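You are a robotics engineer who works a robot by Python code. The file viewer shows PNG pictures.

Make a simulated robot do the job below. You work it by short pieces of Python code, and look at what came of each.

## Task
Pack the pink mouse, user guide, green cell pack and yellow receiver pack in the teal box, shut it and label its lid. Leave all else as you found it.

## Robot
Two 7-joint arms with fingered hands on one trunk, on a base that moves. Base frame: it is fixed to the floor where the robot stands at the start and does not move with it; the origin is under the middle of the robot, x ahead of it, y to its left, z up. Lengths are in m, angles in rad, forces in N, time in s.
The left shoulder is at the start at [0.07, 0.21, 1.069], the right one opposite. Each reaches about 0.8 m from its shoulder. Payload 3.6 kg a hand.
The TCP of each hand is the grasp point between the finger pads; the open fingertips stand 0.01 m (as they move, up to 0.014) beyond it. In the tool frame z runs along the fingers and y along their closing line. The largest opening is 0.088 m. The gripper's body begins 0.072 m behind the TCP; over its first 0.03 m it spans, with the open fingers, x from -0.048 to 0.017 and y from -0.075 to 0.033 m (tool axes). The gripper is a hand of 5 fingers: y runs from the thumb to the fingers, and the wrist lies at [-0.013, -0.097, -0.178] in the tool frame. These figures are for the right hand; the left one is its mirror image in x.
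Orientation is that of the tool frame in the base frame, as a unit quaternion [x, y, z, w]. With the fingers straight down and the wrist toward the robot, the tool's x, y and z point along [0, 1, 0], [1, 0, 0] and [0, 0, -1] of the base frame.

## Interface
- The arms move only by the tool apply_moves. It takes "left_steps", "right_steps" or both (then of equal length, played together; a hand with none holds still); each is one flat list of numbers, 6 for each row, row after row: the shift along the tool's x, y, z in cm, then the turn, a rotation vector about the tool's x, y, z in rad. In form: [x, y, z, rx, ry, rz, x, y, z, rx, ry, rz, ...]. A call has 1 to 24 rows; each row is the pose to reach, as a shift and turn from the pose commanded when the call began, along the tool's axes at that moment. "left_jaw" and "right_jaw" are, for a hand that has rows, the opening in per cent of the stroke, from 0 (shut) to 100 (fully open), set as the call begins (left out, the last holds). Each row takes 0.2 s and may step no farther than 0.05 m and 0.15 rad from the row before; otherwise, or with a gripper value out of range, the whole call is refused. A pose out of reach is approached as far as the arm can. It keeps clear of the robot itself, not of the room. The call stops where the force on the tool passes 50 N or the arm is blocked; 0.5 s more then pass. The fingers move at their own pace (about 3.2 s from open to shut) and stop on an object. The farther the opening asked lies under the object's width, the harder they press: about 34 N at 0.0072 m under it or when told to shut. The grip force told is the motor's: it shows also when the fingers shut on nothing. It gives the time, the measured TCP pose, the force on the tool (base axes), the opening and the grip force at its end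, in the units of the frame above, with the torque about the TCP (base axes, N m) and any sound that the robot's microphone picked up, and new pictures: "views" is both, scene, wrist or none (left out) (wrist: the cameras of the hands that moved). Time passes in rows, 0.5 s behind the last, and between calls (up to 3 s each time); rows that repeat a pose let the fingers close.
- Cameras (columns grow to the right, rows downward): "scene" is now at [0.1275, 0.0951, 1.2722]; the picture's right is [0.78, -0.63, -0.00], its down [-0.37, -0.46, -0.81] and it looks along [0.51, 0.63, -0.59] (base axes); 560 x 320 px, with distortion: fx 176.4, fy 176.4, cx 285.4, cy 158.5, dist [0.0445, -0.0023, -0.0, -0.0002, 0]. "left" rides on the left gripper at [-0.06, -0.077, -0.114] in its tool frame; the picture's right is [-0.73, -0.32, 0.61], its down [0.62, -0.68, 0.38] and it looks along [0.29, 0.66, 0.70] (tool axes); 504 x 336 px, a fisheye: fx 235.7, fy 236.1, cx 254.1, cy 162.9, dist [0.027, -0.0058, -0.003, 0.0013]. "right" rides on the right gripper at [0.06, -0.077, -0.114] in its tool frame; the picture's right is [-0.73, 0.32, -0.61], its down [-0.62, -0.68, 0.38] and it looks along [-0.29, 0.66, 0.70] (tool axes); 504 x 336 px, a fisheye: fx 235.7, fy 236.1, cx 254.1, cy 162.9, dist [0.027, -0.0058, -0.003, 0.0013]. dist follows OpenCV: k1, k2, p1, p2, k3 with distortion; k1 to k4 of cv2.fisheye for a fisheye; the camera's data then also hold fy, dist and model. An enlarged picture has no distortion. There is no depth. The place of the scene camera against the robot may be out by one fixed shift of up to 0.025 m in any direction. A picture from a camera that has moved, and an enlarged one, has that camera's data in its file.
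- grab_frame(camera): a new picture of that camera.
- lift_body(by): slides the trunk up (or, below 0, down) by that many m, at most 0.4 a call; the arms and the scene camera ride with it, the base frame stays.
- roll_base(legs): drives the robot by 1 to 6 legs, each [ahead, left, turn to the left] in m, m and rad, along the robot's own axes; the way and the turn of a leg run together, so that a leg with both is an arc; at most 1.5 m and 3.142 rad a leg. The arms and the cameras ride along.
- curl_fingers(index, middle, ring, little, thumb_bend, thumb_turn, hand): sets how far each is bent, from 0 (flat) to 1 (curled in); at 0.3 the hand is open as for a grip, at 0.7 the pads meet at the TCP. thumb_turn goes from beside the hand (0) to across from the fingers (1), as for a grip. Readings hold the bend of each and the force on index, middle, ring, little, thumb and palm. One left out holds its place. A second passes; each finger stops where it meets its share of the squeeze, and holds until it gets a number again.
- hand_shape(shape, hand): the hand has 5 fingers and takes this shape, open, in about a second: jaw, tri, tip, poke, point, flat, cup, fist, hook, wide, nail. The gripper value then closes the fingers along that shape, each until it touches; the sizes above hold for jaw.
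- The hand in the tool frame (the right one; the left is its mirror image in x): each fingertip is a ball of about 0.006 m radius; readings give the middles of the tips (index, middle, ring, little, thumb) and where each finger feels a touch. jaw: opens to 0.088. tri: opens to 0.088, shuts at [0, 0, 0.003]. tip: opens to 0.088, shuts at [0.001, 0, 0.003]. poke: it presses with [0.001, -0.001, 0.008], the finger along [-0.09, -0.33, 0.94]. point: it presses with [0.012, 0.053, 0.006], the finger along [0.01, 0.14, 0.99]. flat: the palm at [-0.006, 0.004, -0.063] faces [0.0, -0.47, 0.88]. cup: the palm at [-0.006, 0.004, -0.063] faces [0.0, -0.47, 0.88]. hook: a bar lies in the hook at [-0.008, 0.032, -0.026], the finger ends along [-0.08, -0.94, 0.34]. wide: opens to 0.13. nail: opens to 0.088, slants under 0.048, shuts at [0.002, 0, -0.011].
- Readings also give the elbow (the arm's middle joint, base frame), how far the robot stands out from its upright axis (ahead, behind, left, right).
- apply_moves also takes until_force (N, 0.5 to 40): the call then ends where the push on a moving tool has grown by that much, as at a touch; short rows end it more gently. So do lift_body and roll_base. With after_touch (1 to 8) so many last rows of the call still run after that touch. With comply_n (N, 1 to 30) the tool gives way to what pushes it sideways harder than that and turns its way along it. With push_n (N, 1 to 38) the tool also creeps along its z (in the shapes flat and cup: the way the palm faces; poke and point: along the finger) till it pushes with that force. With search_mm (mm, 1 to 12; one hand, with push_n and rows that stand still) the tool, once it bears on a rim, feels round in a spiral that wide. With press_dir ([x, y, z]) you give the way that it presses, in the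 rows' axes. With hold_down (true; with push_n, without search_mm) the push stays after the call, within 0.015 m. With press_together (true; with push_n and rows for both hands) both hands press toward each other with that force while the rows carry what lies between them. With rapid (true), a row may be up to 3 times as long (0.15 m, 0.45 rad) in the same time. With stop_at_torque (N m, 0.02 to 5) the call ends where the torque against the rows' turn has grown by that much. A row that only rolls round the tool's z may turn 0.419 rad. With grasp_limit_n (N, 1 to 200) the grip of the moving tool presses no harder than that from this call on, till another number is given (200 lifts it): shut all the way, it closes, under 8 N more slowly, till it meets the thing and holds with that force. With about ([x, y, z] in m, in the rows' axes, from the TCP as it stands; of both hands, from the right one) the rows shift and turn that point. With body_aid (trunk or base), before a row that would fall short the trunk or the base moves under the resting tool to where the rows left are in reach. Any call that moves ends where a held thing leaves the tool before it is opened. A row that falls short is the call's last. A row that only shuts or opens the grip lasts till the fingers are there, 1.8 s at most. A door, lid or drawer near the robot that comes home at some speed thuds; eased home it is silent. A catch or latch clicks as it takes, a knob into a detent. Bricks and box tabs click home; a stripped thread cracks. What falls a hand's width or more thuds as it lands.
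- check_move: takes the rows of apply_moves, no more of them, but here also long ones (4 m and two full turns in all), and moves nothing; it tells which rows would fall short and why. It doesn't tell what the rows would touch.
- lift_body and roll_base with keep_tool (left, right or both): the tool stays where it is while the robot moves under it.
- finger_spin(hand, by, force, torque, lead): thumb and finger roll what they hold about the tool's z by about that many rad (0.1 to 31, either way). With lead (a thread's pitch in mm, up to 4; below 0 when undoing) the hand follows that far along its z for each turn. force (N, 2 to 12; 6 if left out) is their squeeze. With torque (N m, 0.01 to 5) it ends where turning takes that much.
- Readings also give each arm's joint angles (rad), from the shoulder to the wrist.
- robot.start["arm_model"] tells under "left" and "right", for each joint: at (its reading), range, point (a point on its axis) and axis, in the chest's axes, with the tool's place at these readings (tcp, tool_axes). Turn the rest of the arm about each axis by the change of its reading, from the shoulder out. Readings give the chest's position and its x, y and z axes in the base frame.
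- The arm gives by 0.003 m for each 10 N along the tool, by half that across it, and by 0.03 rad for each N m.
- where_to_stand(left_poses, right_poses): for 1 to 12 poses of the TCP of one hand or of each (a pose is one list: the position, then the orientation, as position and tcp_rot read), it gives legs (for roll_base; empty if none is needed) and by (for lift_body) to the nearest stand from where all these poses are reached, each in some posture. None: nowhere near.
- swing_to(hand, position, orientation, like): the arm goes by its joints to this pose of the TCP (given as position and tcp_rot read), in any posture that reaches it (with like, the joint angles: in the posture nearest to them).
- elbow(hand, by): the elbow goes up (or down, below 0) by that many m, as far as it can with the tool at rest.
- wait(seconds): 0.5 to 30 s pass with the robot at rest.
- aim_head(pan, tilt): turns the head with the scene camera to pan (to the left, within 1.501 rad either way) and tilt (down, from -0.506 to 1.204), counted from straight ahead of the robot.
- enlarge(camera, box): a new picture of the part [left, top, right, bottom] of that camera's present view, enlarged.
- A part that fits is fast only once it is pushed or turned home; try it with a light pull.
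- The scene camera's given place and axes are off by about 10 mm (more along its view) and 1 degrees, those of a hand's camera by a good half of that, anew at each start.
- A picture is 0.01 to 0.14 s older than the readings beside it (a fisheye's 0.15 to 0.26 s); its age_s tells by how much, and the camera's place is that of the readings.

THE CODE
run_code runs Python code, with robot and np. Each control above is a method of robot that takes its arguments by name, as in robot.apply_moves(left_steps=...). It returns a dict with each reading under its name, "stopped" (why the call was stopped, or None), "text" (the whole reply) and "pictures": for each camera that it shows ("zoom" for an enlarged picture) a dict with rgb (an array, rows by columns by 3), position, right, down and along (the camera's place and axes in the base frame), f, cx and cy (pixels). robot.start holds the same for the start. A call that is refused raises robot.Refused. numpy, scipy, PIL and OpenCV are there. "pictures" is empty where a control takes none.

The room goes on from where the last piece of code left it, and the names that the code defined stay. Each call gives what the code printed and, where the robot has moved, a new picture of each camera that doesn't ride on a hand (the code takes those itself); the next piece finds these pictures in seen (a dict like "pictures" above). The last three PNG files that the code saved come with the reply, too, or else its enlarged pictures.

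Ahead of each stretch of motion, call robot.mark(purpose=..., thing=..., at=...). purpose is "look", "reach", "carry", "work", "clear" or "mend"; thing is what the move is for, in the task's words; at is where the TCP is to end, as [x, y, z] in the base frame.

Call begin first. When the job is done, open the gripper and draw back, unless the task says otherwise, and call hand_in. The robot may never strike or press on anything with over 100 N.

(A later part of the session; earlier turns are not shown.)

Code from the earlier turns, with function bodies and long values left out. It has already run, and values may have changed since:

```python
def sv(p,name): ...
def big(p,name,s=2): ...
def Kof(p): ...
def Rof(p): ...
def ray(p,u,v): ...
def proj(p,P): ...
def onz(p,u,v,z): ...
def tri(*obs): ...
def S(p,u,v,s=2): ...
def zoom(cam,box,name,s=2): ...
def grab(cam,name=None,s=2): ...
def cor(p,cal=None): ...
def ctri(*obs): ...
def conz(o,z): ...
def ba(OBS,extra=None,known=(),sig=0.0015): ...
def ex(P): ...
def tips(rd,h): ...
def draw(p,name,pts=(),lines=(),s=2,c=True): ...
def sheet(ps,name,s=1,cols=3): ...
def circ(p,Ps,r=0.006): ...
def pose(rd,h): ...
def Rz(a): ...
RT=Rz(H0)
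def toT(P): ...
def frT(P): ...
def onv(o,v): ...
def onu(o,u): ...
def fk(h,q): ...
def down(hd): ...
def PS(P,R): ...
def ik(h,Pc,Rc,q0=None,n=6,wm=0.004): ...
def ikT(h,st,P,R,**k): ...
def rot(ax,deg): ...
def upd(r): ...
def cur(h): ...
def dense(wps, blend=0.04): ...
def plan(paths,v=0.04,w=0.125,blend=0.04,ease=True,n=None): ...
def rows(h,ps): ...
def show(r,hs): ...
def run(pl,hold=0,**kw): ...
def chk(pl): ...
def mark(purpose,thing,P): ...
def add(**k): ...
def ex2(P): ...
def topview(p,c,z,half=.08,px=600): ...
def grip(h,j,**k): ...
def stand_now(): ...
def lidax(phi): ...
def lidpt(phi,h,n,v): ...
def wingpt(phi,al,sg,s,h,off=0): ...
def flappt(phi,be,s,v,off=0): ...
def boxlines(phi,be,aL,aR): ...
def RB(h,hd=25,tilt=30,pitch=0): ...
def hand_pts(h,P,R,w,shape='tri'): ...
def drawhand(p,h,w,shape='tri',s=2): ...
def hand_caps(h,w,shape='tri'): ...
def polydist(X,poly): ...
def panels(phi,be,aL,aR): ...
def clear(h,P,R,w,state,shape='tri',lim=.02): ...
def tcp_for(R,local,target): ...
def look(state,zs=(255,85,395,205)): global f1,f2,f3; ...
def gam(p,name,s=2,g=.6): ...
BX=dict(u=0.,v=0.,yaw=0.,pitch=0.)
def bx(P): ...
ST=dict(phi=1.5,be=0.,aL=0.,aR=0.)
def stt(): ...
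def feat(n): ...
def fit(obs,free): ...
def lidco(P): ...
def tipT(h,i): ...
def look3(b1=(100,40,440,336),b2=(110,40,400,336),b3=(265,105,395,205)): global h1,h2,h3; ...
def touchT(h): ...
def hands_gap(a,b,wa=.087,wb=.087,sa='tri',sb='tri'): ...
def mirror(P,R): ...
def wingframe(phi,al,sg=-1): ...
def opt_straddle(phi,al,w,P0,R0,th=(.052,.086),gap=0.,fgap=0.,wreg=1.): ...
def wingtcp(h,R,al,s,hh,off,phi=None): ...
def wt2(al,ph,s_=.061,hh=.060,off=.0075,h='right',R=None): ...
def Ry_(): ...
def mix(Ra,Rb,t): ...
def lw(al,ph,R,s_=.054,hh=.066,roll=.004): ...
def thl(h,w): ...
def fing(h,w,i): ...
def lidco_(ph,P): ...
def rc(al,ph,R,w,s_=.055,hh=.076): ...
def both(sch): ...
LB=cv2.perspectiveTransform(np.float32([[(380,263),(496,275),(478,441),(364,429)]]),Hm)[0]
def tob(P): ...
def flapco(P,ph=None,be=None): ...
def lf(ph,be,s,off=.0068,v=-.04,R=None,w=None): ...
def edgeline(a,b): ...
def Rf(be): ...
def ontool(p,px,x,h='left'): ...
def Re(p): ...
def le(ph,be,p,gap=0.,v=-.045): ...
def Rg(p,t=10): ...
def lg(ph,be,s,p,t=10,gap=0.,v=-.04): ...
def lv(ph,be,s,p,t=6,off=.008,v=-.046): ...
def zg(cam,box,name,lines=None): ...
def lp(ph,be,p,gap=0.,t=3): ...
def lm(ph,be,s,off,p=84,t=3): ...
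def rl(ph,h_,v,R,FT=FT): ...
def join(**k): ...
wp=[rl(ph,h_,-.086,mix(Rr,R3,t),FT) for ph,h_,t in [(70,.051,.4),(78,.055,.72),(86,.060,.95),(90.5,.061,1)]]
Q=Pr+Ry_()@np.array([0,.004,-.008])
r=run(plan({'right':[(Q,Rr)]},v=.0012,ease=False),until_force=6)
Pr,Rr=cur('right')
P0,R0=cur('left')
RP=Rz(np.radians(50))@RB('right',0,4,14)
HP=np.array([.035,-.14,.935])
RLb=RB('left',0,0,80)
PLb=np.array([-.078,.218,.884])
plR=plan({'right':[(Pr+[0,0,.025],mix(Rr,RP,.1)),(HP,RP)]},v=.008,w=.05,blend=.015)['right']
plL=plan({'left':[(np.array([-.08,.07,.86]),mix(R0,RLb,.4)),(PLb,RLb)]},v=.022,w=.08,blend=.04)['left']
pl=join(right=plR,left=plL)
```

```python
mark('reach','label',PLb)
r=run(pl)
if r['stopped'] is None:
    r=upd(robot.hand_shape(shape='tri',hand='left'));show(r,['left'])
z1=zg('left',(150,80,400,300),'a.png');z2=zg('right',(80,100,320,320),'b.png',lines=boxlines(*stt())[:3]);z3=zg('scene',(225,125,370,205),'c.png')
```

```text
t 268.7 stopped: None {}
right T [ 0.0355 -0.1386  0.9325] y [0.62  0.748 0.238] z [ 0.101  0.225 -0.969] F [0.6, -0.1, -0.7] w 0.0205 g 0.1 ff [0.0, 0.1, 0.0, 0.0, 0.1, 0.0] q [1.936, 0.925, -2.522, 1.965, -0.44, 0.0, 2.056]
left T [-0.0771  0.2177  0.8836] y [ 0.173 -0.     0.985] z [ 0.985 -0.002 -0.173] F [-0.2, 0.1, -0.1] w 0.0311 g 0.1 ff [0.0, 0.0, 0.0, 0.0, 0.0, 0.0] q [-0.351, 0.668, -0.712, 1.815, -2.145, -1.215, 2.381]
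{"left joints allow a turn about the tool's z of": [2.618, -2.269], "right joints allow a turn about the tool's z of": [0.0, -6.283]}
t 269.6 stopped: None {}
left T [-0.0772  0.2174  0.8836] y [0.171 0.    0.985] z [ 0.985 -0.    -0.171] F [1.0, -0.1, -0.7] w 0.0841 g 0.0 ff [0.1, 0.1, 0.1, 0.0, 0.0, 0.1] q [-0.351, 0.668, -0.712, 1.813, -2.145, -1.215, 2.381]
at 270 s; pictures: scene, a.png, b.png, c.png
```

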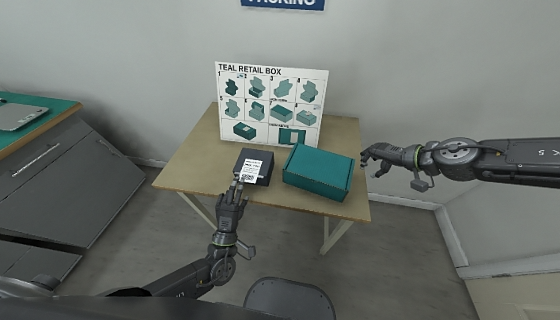

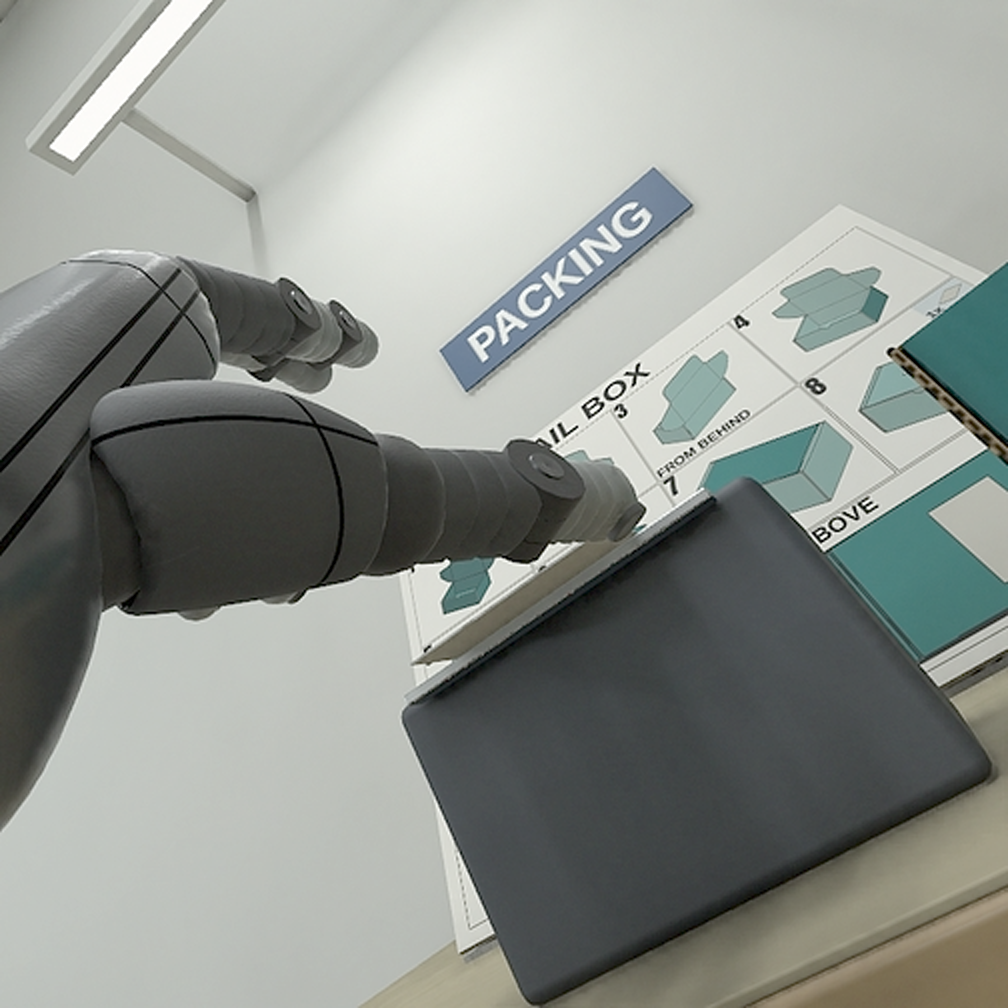

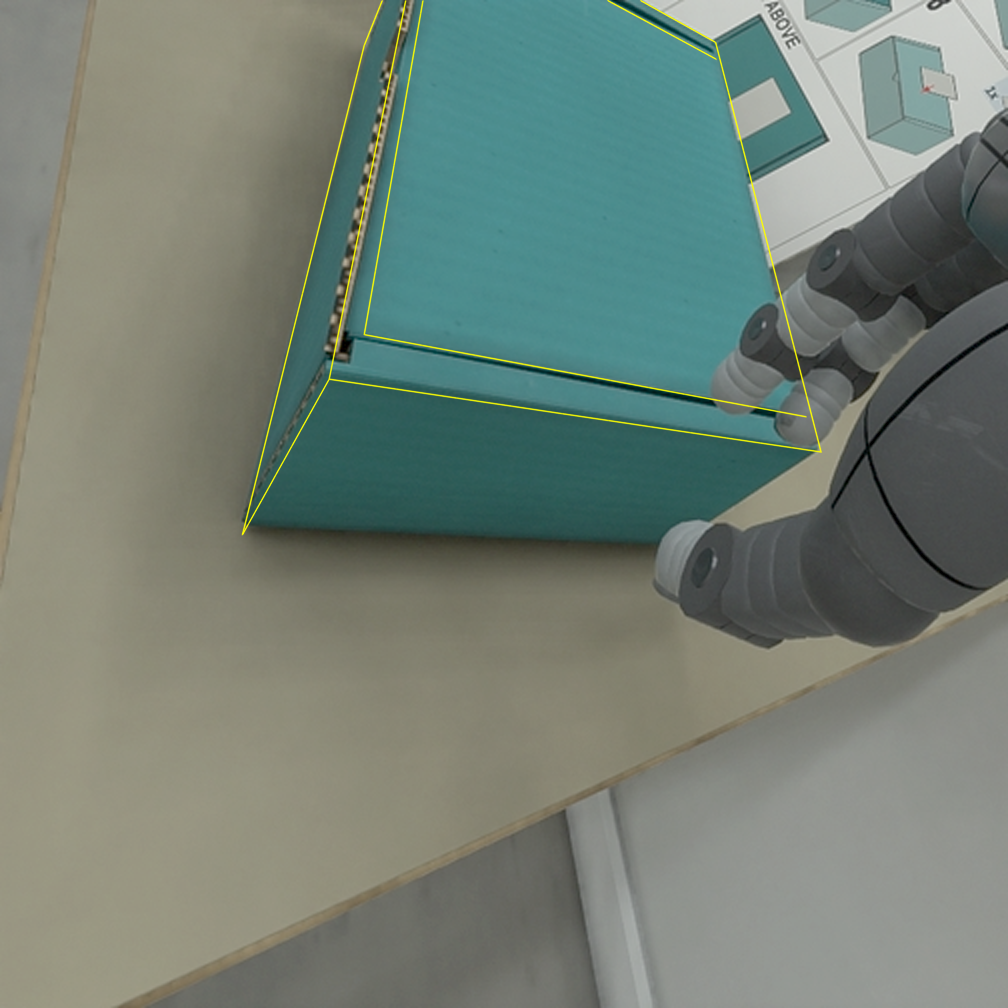

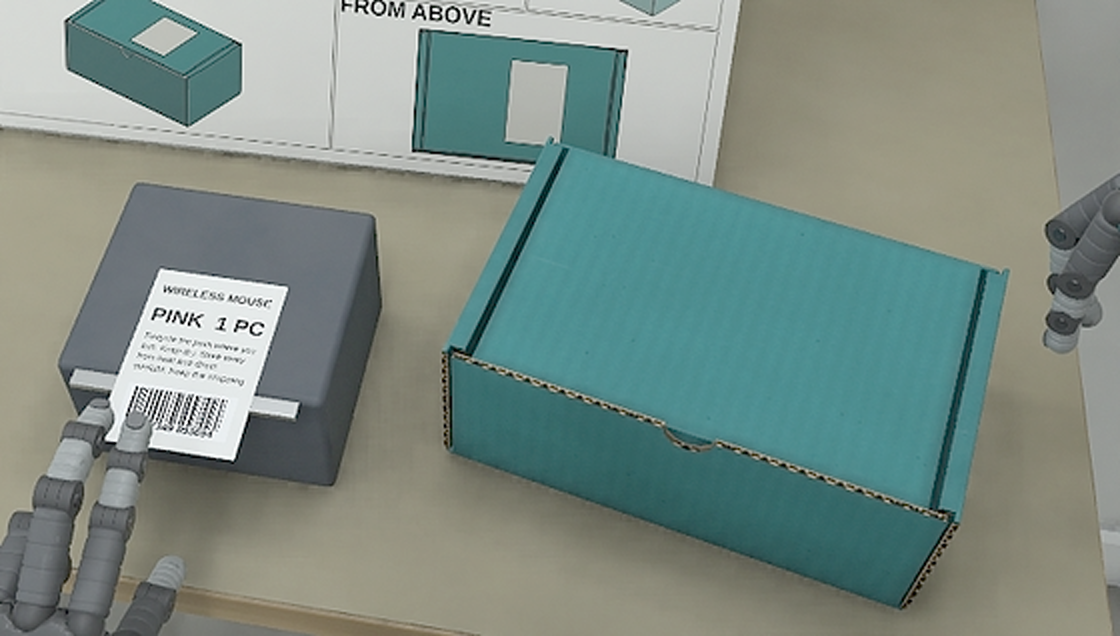

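```python
z1=zg('left',(220,150,370,280),'a.png');z3=zg('scene',(228,145,282,190),'c.png')
```

```text
at 270 s; pictures: a.png, c.png
```

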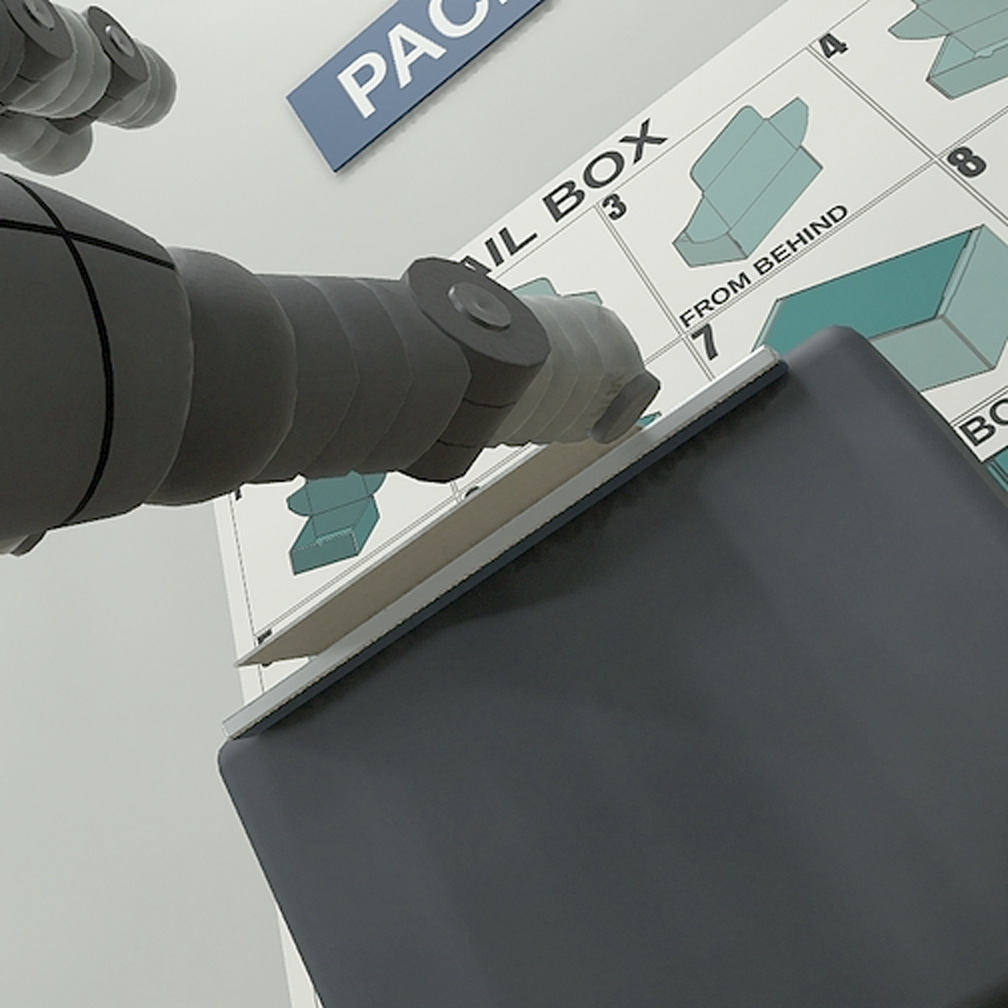

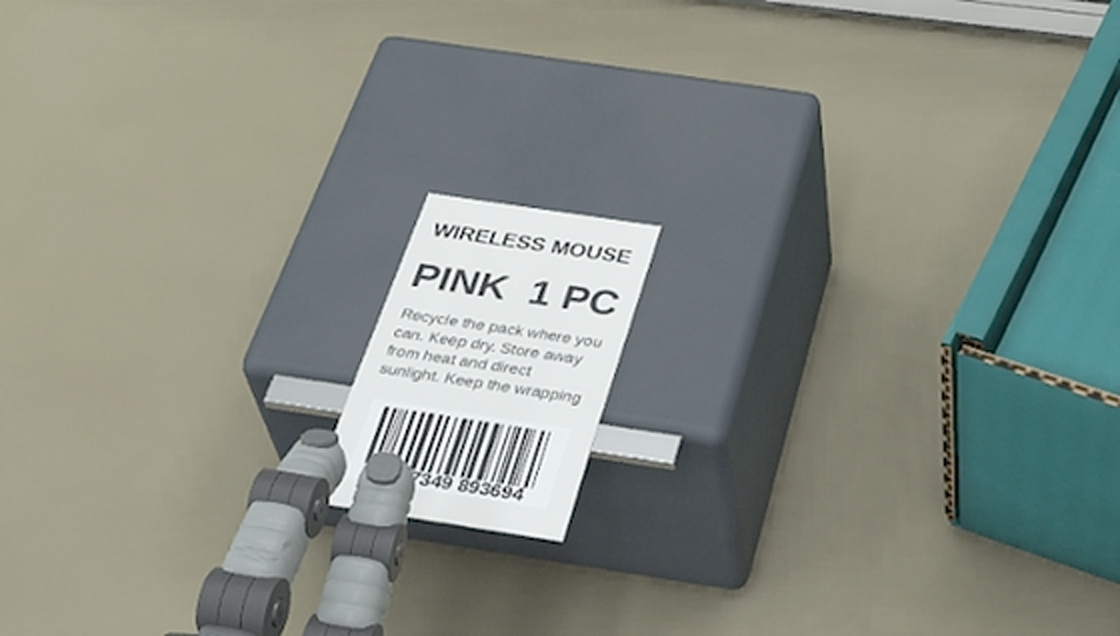

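```python
for a,b in [((764,347),(677,462)),((222,722),(264,402))]:
    x=ctri(S(z1,*a),S(z3,*b));print(x, toT(x[0] if isinstance(x,tuple) else x))
for z in (.874,.876,.878):
    print(z,[toT(conz(S(z3,*p),z)).round(4) for p in [(428,193),(661,226),(565,542)]])
o=S(z1,236,663);c,d=ray(cor(o[0]),o[1],o[2]);c=toT(c);d=d@RT;print(c,c+d*(-.041-c[0])/d[0])
print(r['left_fingertips'],r['left_bend'])
```

```text
(array([0.5901, 0.2907, 0.8757]), [0.0006, 0.0006]) [-0.0193  0.1677  0.8757]
(array([0.5609, 0.3846, 0.8764]), [0.0006, 0.0006]) [-0.0194  0.2661  0.8764]
0.874 [array([0.0485, 0.2482, 0.874 ]), array([0.0481, 0.1878, 0.874 ]), array([-0.0432,  0.1876,  0.874 ])]
0.876 [array([0.0471, 0.2474, 0.876 ]), array([0.0467, 0.1873, 0.876 ]), array([-0.0443,  0.187 ,  0.876 ])]
0.878 [array([0.0456, 0.2466, 0.878 ]), array([0.0452, 0.1867, 0.878 ]), array([-0.0454,  0.1865,  0.878 ])]
[-0.2085  0.1557  0.8309] [-0.041   0.2472  0.8764]
[[-0.0082, 0.0507, 0.0011], [0.0073, 0.0507, 0.0035], [0.0209, -0.0054, -0.044], [0.031, -0.0068, -0.047], [-0.007, -0.0429, 0.0025]] [0.29, 0.29, 0.93, 0.92, 0.32, 0.92]
at 270 s; pictures: none, as the robot has not moved
```

```python
PG=np.array([-.0345,.2172,.8775]);RG=RB('left',0,0,82)
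pl=plan({'left':[(PG,RG)]},v=.004)
mark('reach','label',PG)
r=run(pl,left_jaw=16,grasp_limit_n=10)
print(r['left_fingertips'])
z1=zg('left',(200,130,350,280),'a.png');z3=zg('scene',(228,145,282,190),'c.png')
```

```text
t 272.5 stopped: None {}
left T [-0.0375  0.2192  0.8765] y [0.142 0.001 0.99 ] z [ 0.99  -0.004 -0.142] F [0.0, -0.6, -0.2] w 0.0135 g 0.0 ff [0.0, 0.0, 0.0, 0.1, 0.1, 0.0] q [-0.225, 0.616, -0.719, 1.696, -2.14, -1.187, 2.435]
{"left joints allow a turn about the tool's z of": [2.618, -1.396]}
[[-0.007, 0.0126, 0.0037], [0.0069, 0.0131, 0.0022], [0.0208, -0.0062, -0.0469], [0.0307, -0.007, -0.0522], [0.0002, -0.0129, 0.0018]]
at 272 s; pictures: scene, a.png, c.png
```

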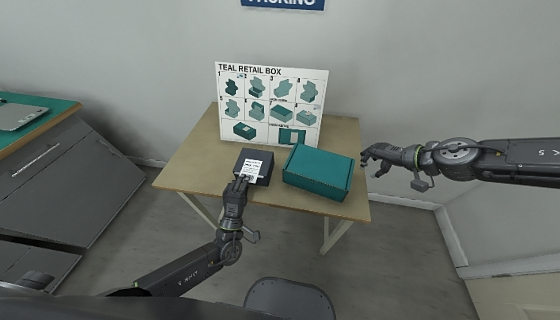

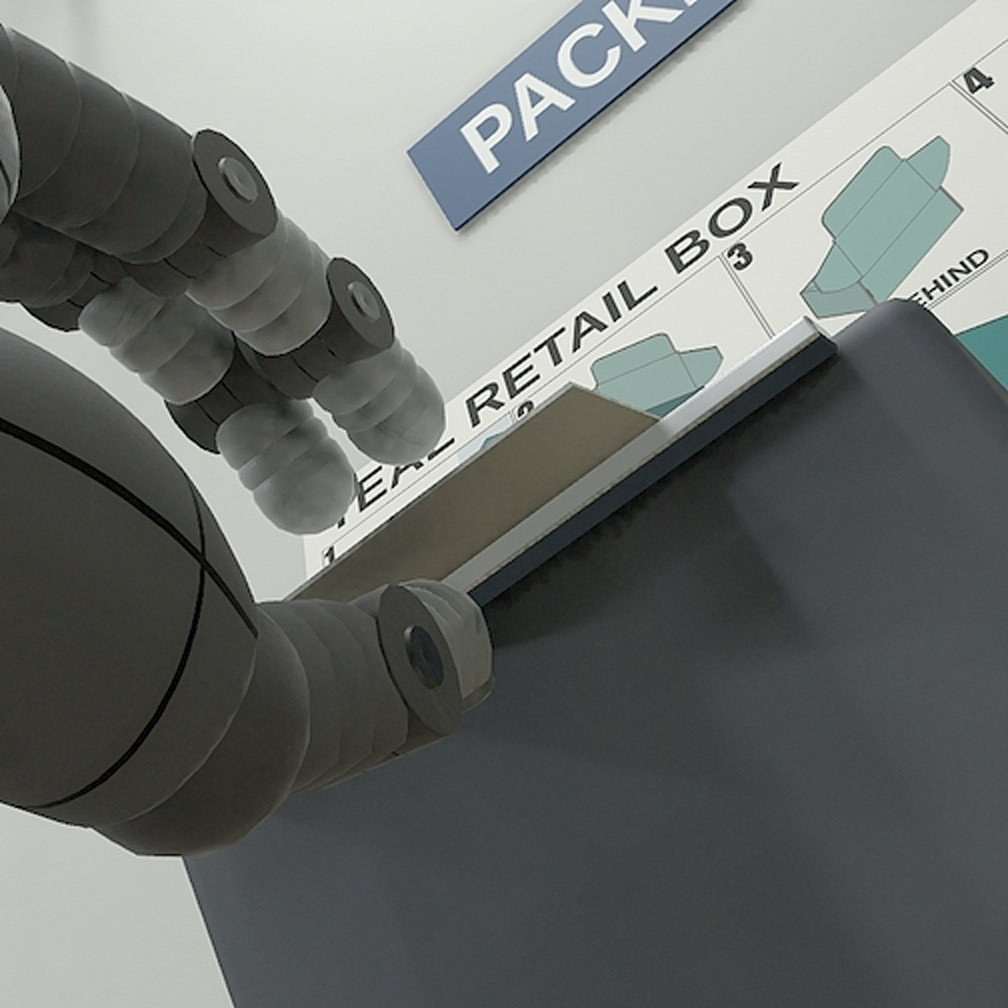

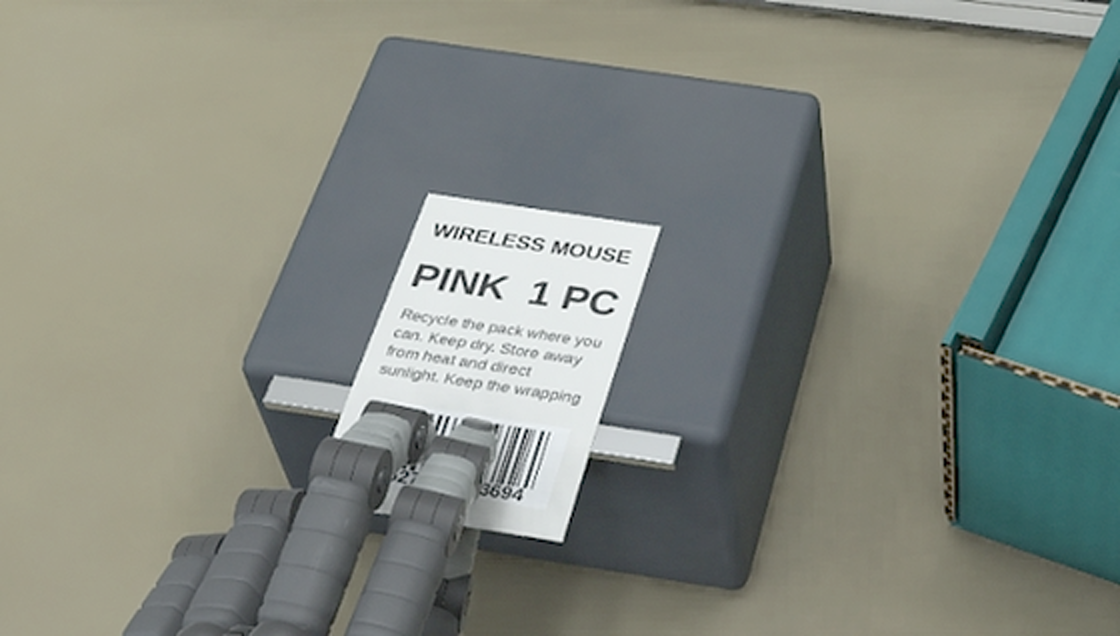

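```python
P0,R0=cur('left')
for a,b in [((569,381),(565,542)),((806,316),(677,462))]:
    x=ctri(S(z1,*a),S(z3,*b));print(x[1], toT(x[0]),R0.T@(toT(x[0])-P0))
print(ontool(z1,(402,418),-.007),ontool(z1,(305,485),.007))
x=ctri(S(z1,362,300),S(z3,481,458));print('DIP',x[1],R0.T@(toT(x[0])-P0))
q=dict(z3);draw(q,'c.png',pts=[frT(P0+R0@np.array(a)) for a in r['left_fingertips']]);draw(z1,'a.png',pts=[frT(P0+R0@np.array(a)) for a in r['left_fingertips']])
```

```text
[0.0004, 0.0004] [-0.0437  0.1876  0.8749] [-0.0316 -0.0025 -0.0059]
[0.0006, 0.0006] [-0.019   0.1678  0.8752] [-0.0513  0.0012  0.0187]
[-0.007   0.0166  0.0087] [0.007  0.0159 0.0061]
DIP [0.0002, 0.0002] [-0.015   0.0227 -0.0053]
at 272 s; pictures: c.png, a.png
```

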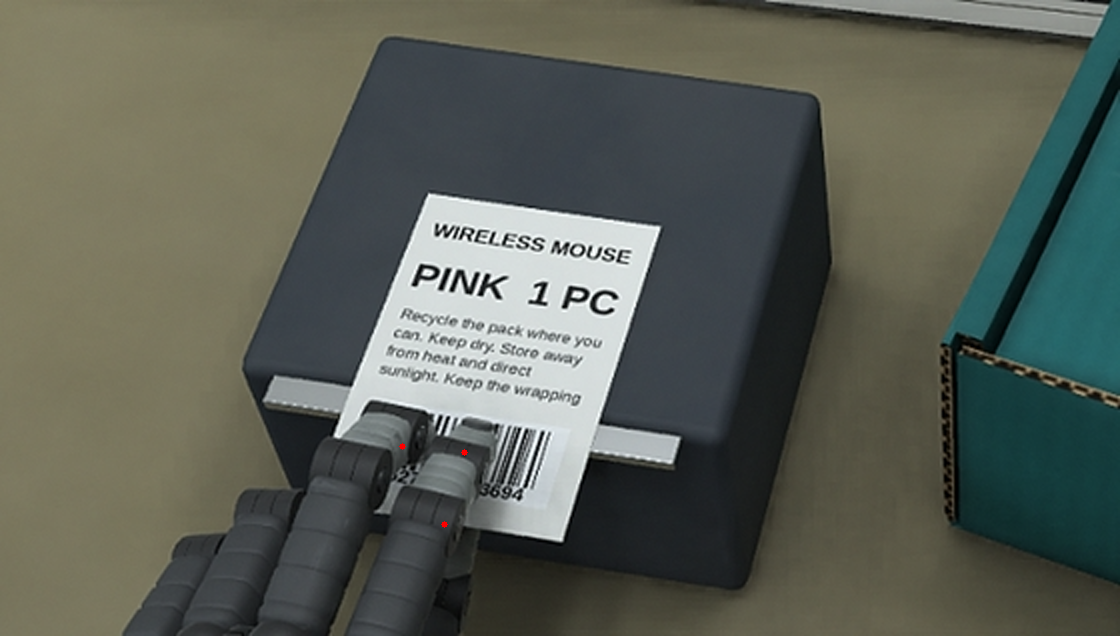

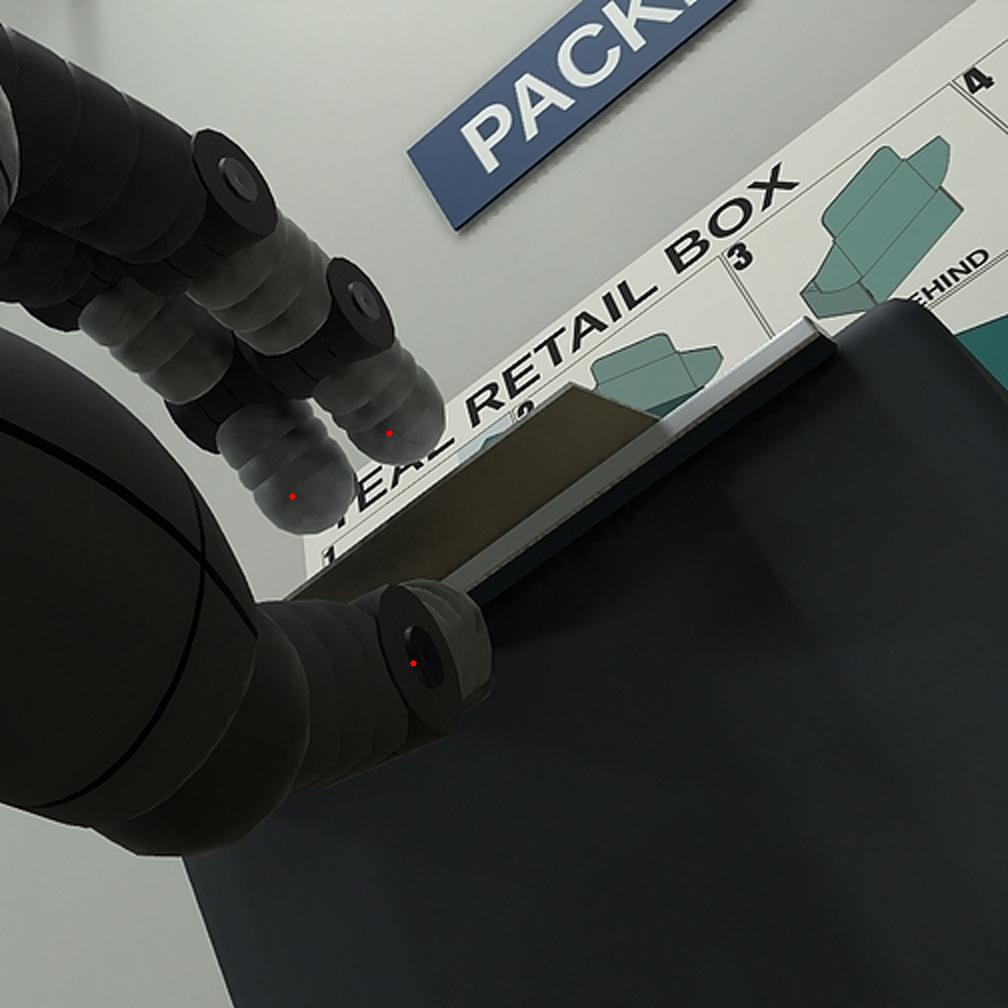

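```python
Q=P0+np.array([.0032,-.0015,-.001])
mark('reach','label',Q)
r=run({'left':[(Q,R0)]},hold=4,left_jaw=0,grasp_limit_n=10)
print(r['left_fingertips'])
z1=zg('left',(200,130,350,280),'a.png');z3=zg('scene',(228,145,282,190),'c.png')
```

```text
t 274.1 stopped: None {}
left T [-0.0342  0.215   0.8758] y [0.142 0.001 0.99 ] z [ 0.99  -0.004 -0.142] F [1.0, -0.1, 1.0] w 0.0 g 10.4 ff [5.0, 3.8, 0.0, 0.1, 7.2, 0.0] q [-0.216, 0.609, -0.721, 1.689, -2.142, -1.183, 2.433]
{'left_mean force': [0.19, 0.0, 0.55], 'left_touch': [[-0.0068, -0.0016, 0.0042], [0.0078, -0.0013, 0.0043], None, None, [0.0001, -0.0022, 0.0004]], 'right_mean force': [-0.1, -0.07, -0.16], "left joints allow a turn about the tool's z of": [2.618, -1.396]}
[[-0.0058, 0.0031, 0.0041], [0.0084, 0.0026, 0.0025], [0.0213, -0.0057, -0.0505], [0.0303, -0.0075, -0.055], [-0.0003, -0.0062, 0.002]]
at 274 s; pictures: scene, a.png, c.png
```

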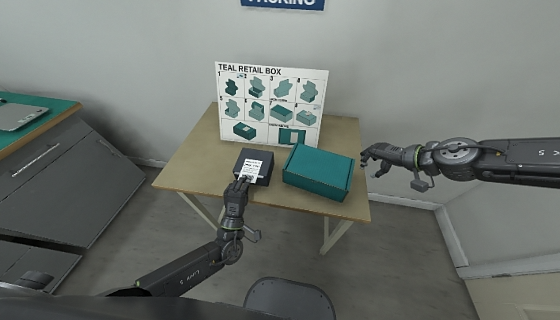

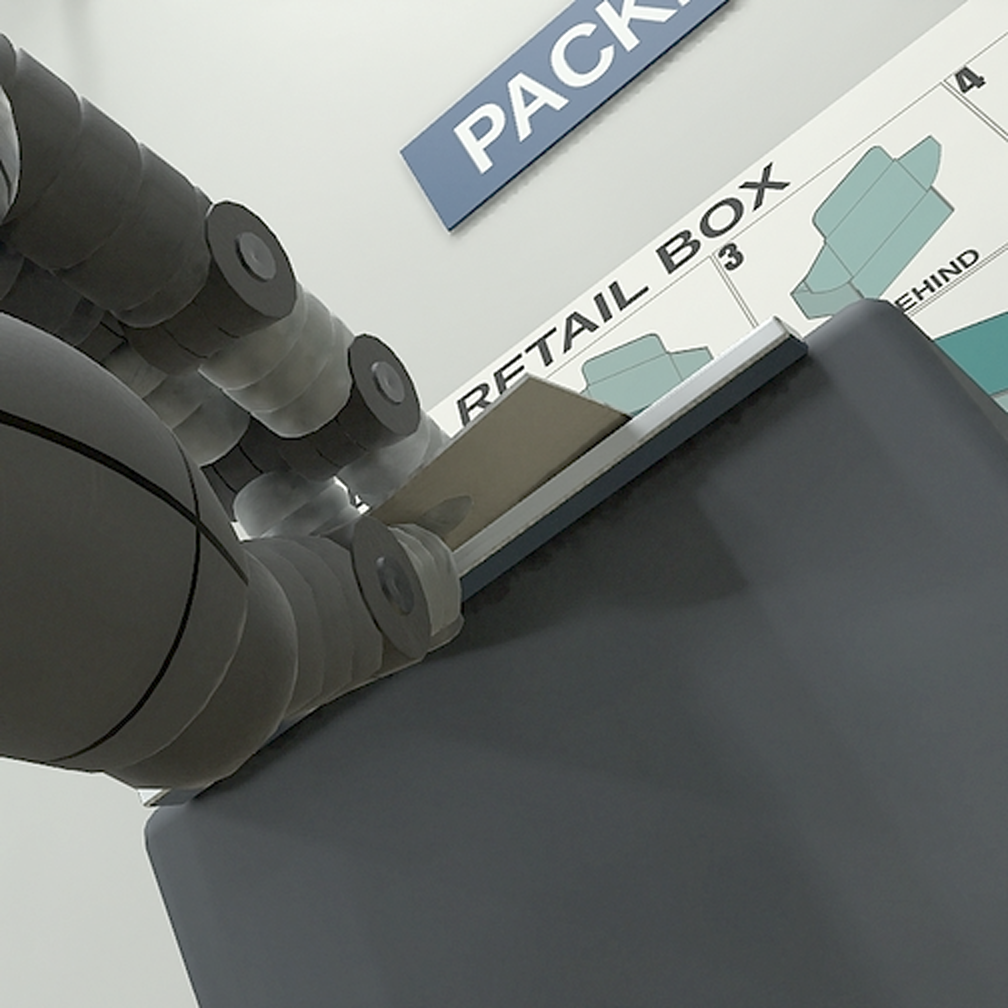

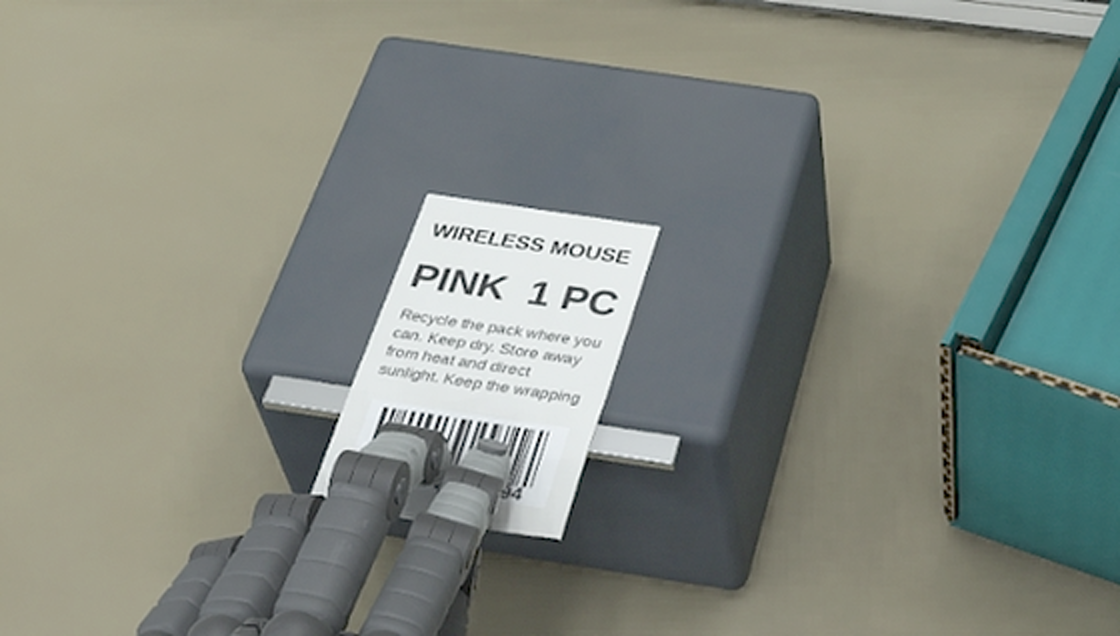

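```python
P0,R0=cur('left');Q=P0+np.array([-.012,-.012,.055])
pl=plan({'left':[(P0+[-.006,0,.02],R0),(Q,R0)]},v=.006,blend=.01)
mark('carry','label',Q)
r=run(pl,until_force=8)
print(r['left_fingertips'])
z1=zg('left',(200,130,380,310),'a.png');z3=zg('scene',(222,140,292,200),'c.png');z2=zg('right',(40,20,240,220),'b.png')
```

```text
t 277.1 stopped: None {}
left T [-0.0456  0.2053  0.9308] y [0.139 0.001 0.99 ] z [ 0.99   0.001 -0.139] F [0.6, 0.7, 0.5] w 0.0 g 9.8 ff [4.3, 4.1, 0.0, 0.1, 8.1, 0.0] q [-0.288, 0.663, -0.684, 1.936, -2.073, -1.105, 2.271]
{'left_touch': [[-0.0066, -0.0016, 0.0031], [0.0081, -0.0008, 0.0036], None, None, [0.0014, -0.0003, 0.0023]], "left joints allow a turn about the tool's z of": [2.618, -2.793]}
[[-0.0054, 0.0031, 0.0037], [0.0071, 0.003, 0.0033], [0.0215, -0.0038, -0.0551], [0.0316, -0.0032, -0.0587], [0.0015, -0.0057, 0.0029]]
at 277 s; pictures: scene, a.png, c.png, b.png
```

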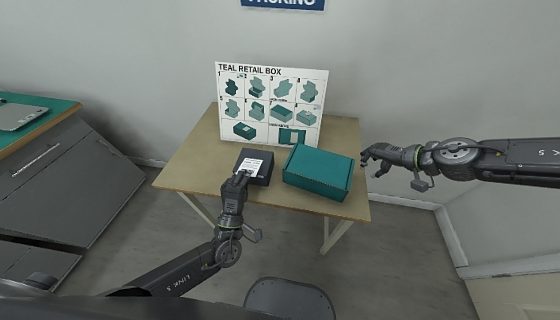

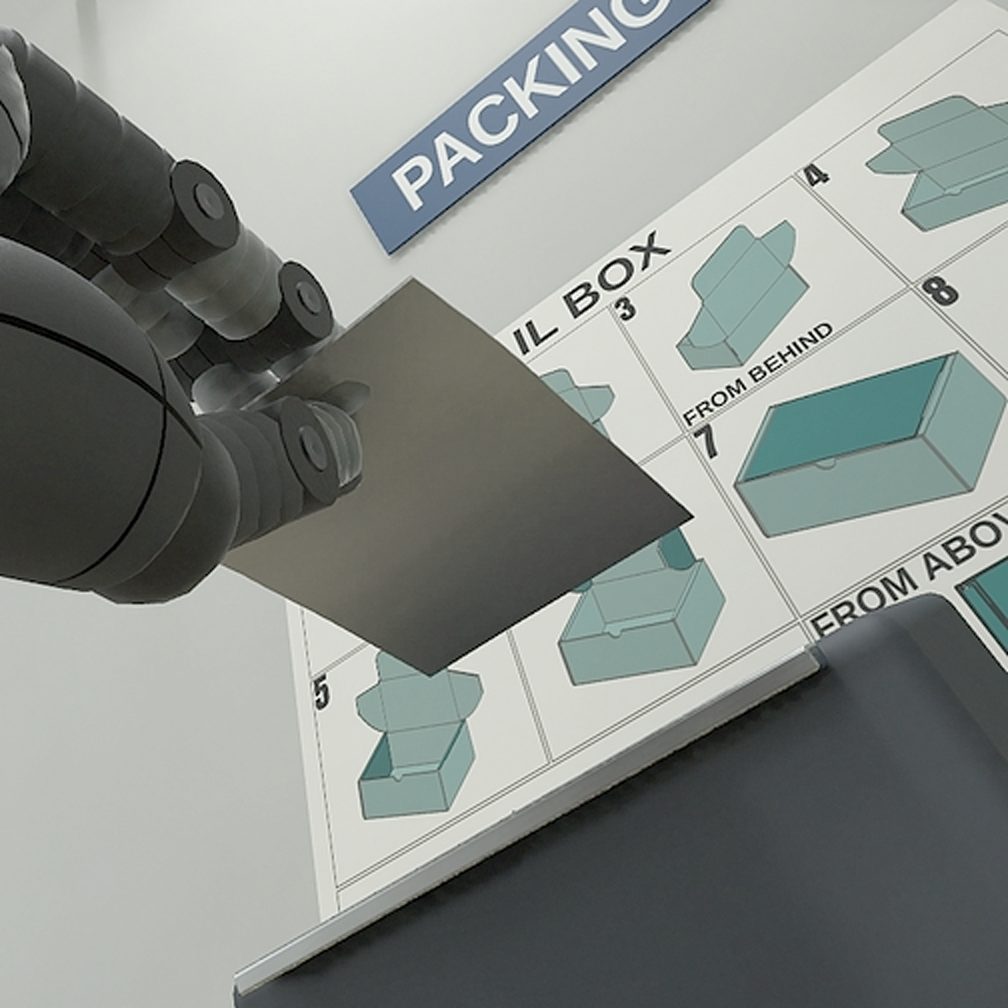

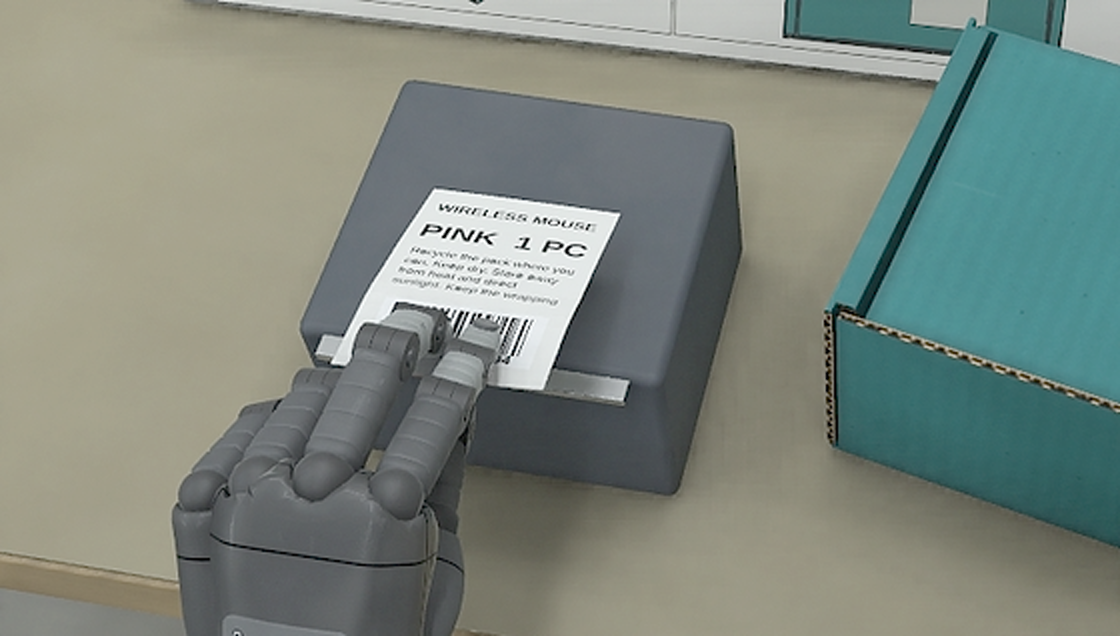

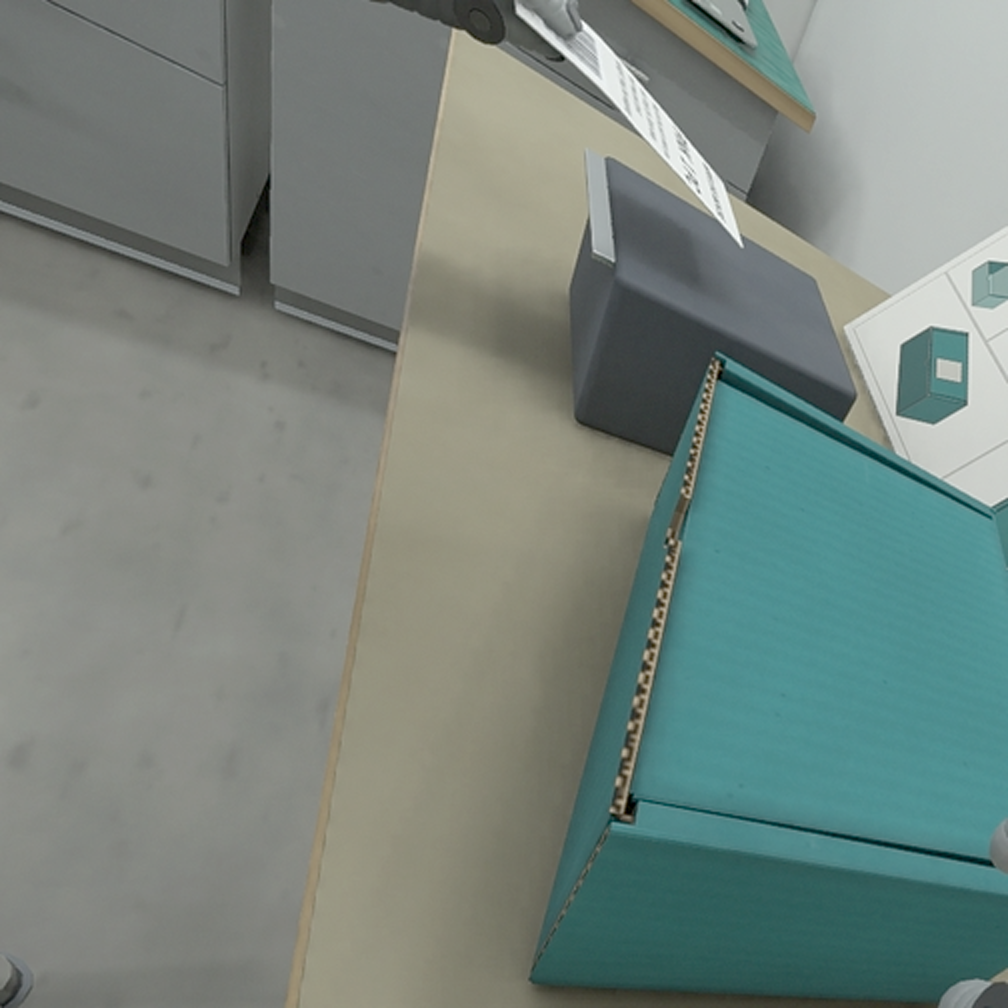

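```python
P0,R0=cur('left');LC={}
for n,a,b,c in [('RR',(694,517),(621,213),(743,246)),('RL',(430,676),(435,188),None),('FR',(412,276),(546,390),None)]:
    ob=[S(z1,*a),S(z3,*b)]+([S(z2,*c)] if c else []);x=ctri(*ob);LC[n]=R0.T@(toT(x[0])-P0);print(n,x[1],toT(x[0]),LC[n])
zb=zg('scene',(275,135,365,205),'c.png',lines=boxlines(*stt())[:2])
```

```text
RR [0.0011, 0.0003, 0.0009] [0.0318 0.1788 0.9027] [-0.0266 -0.0171  0.0805]
RL [0.0001, 0.0001] [0.0298 0.2384 0.9048] [ 0.033  -0.0152  0.0783]
FR [0.0003, 0.0003] [-0.0536  0.1761  0.9329] [-0.0292  0.0009 -0.0083]
at 277 s; pictures: c.png
```

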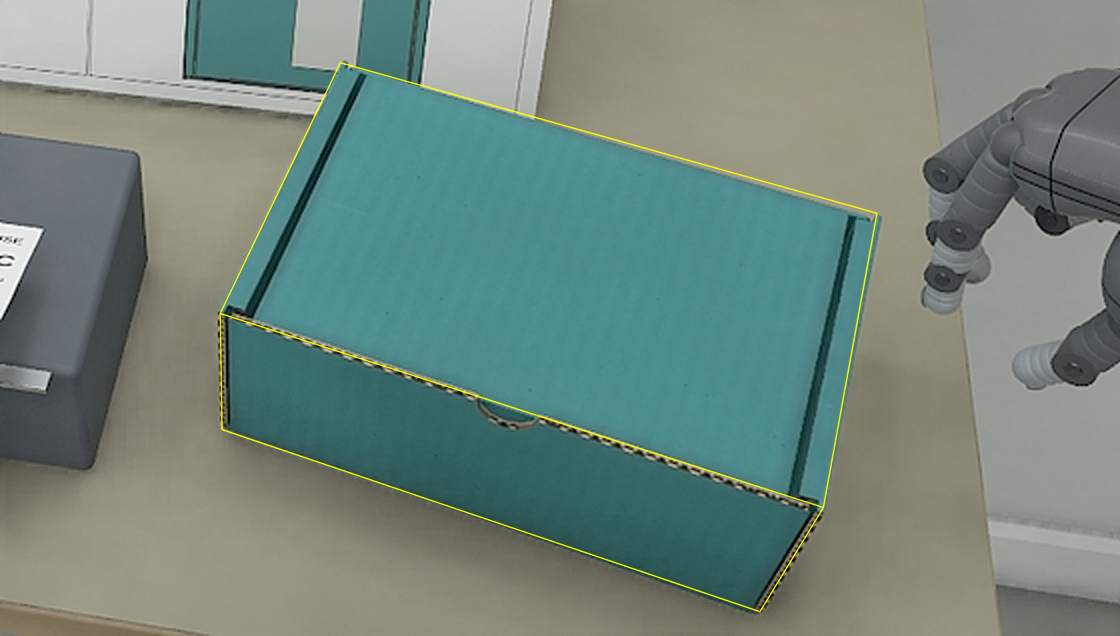

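```python
lr=(LC['RR']+LC['RL'])/2
RLp=Rz(np.radians(BX['yaw']-2))@rot([1,0,0],-1.5)@RB('left',0,0,77)
print(RLp@(LC['RL']-LC['RR'])@Ry_())
LT=bx([.1088,-.0203,.884]);QH=tcp_for(RLp,lr,LT+[0,0,.014])
plL=plan({'left':[(np.array([-.02,.12,.95]),mix(R0,RLp,.35)),(QH+[0,.03,.012],mix(R0,RLp,.9)),(QH,RLp)]},v=.018,w=.05,blend=.03)['left']
RK=Rz(np.radians(42))@RB('right',0,16,12);pk=np.array([.001,-.001,.008])
QK=tcp_for(RK,pk,bx([.100,-.085,.925]))
plR=plan({'right':[(QK,RK)]},v=.006,w=.04)['right'];pl=join(left=plL,right=plR);c=chk(pl)
QT=tcp_for(RK,pk,bx([.100,-.02,.885]))
print(QH,QK,hands_gap((QH-[0,0,.014],RLp),(QT,RK),0,.0));c=chk({'right':plR+[(QT,RK),(tcp_for(RK,pk,bx([.022,-.02,.884])),RK)]})
```

```text
[0.0004 0.0597 0.0008]
15 rows: every row is in reach
left fingertips at the last pose, as now bent (base frame): [[0.696, 0.115, 0.934], [0.695, 0.128, 0.933], [0.636, 0.139, 0.939], [0.632, 0.149, 0.94], [0.692, 0.122, 0.925]]
right fingertips at the last pose, as now bent (base frame): [[0.76, 0.068, 0.932], [0.774, 0.061, 0.932], [0.787, 0.034, 0.97], [0.795, 0.027, 0.971], [0.747, 0.036, 0.924]]
[ 0.0284 -0.0236  0.9317] [ 0.0805 -0.1031  0.9325] (41, 'ind2', 'th0')
13 rows: every row is in reach
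right fingertips at the last pose, as now bent (base frame): [[0.676, 0.125, 0.891], [0.69, 0.118, 0.891], [0.703, 0.092, 0.929], [0.711, 0.084, 0.931], [0.663, 0.093, 0.883]]
at 277 s; pictures: scene
```

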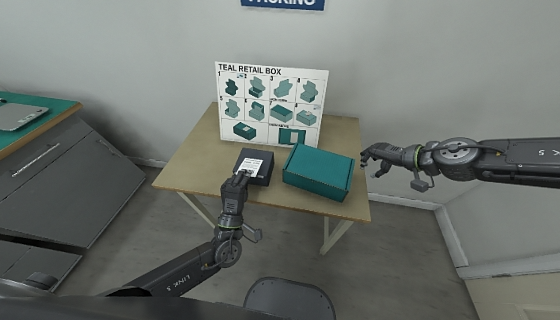

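```python
mark('carry','label',QH)
r=upd(robot.hand_shape(shape='poke',hand='right'))
r=run(pl)
print(r['right_fingertips'])
tgt=[frT(np.array([bx([u,v,.884]) for u,v in list(LB)+[LB[0]]]))]
z1=zg('left',(200,130,380,310),'a.png');z3=zg('scene',(275,135,365,205),'c.png',lines=tgt+boxlines(*stt())[:1]);z2=zg('right',(60,20,280,240),'b.png',lines=tgt)
```

```text
t 283.1 stopped: None {}
left T [ 0.027  -0.0233  0.9328] y [ 0.227 -0.028  0.973] z [ 0.944 -0.238 -0.227] F [-0.5, -0.5, 0.8] w 0.0 g 9.9 ff [4.4, 4.3, 0.1, 0.1, 8.3, 0.1] q [0.056, 0.166, -0.895, 1.649, -2.058, -0.778, 2.094]
right T [ 0.0798 -0.1029  0.9317] y [0.724 0.659 0.205] z [-0.04   0.337 -0.941] F [-0.2, -0.6, -0.1] w 0.0 g 0.1 ff [0.1, 0.0, 0.0, 0.0, 0.1, 0.0] q [1.794, 0.787, -2.356, 1.735, -0.279, 0.136, 2.175]
{'left_touch': [[-0.0066, -0.0018, 0.0032], [0.0081, -0.0011, 0.0026], None, None, [0.0004, -0.0022, 0.0012]], "left joints allow a turn about the tool's z of": [4.014, -0.873], "right joints allow a turn about the tool's z of": [2.967, -1.396]}
[[0.0022, 0.0011, 0.0025], [-0.0079, -0.0029, -0.0391], [-0.0203, -0.0059, -0.046], [-0.0308, -0.0072, -0.0525], [0.0061, -0.0016, -0.0339]]
at 283 s; pictures: scene, a.png, c.png, b.png
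```

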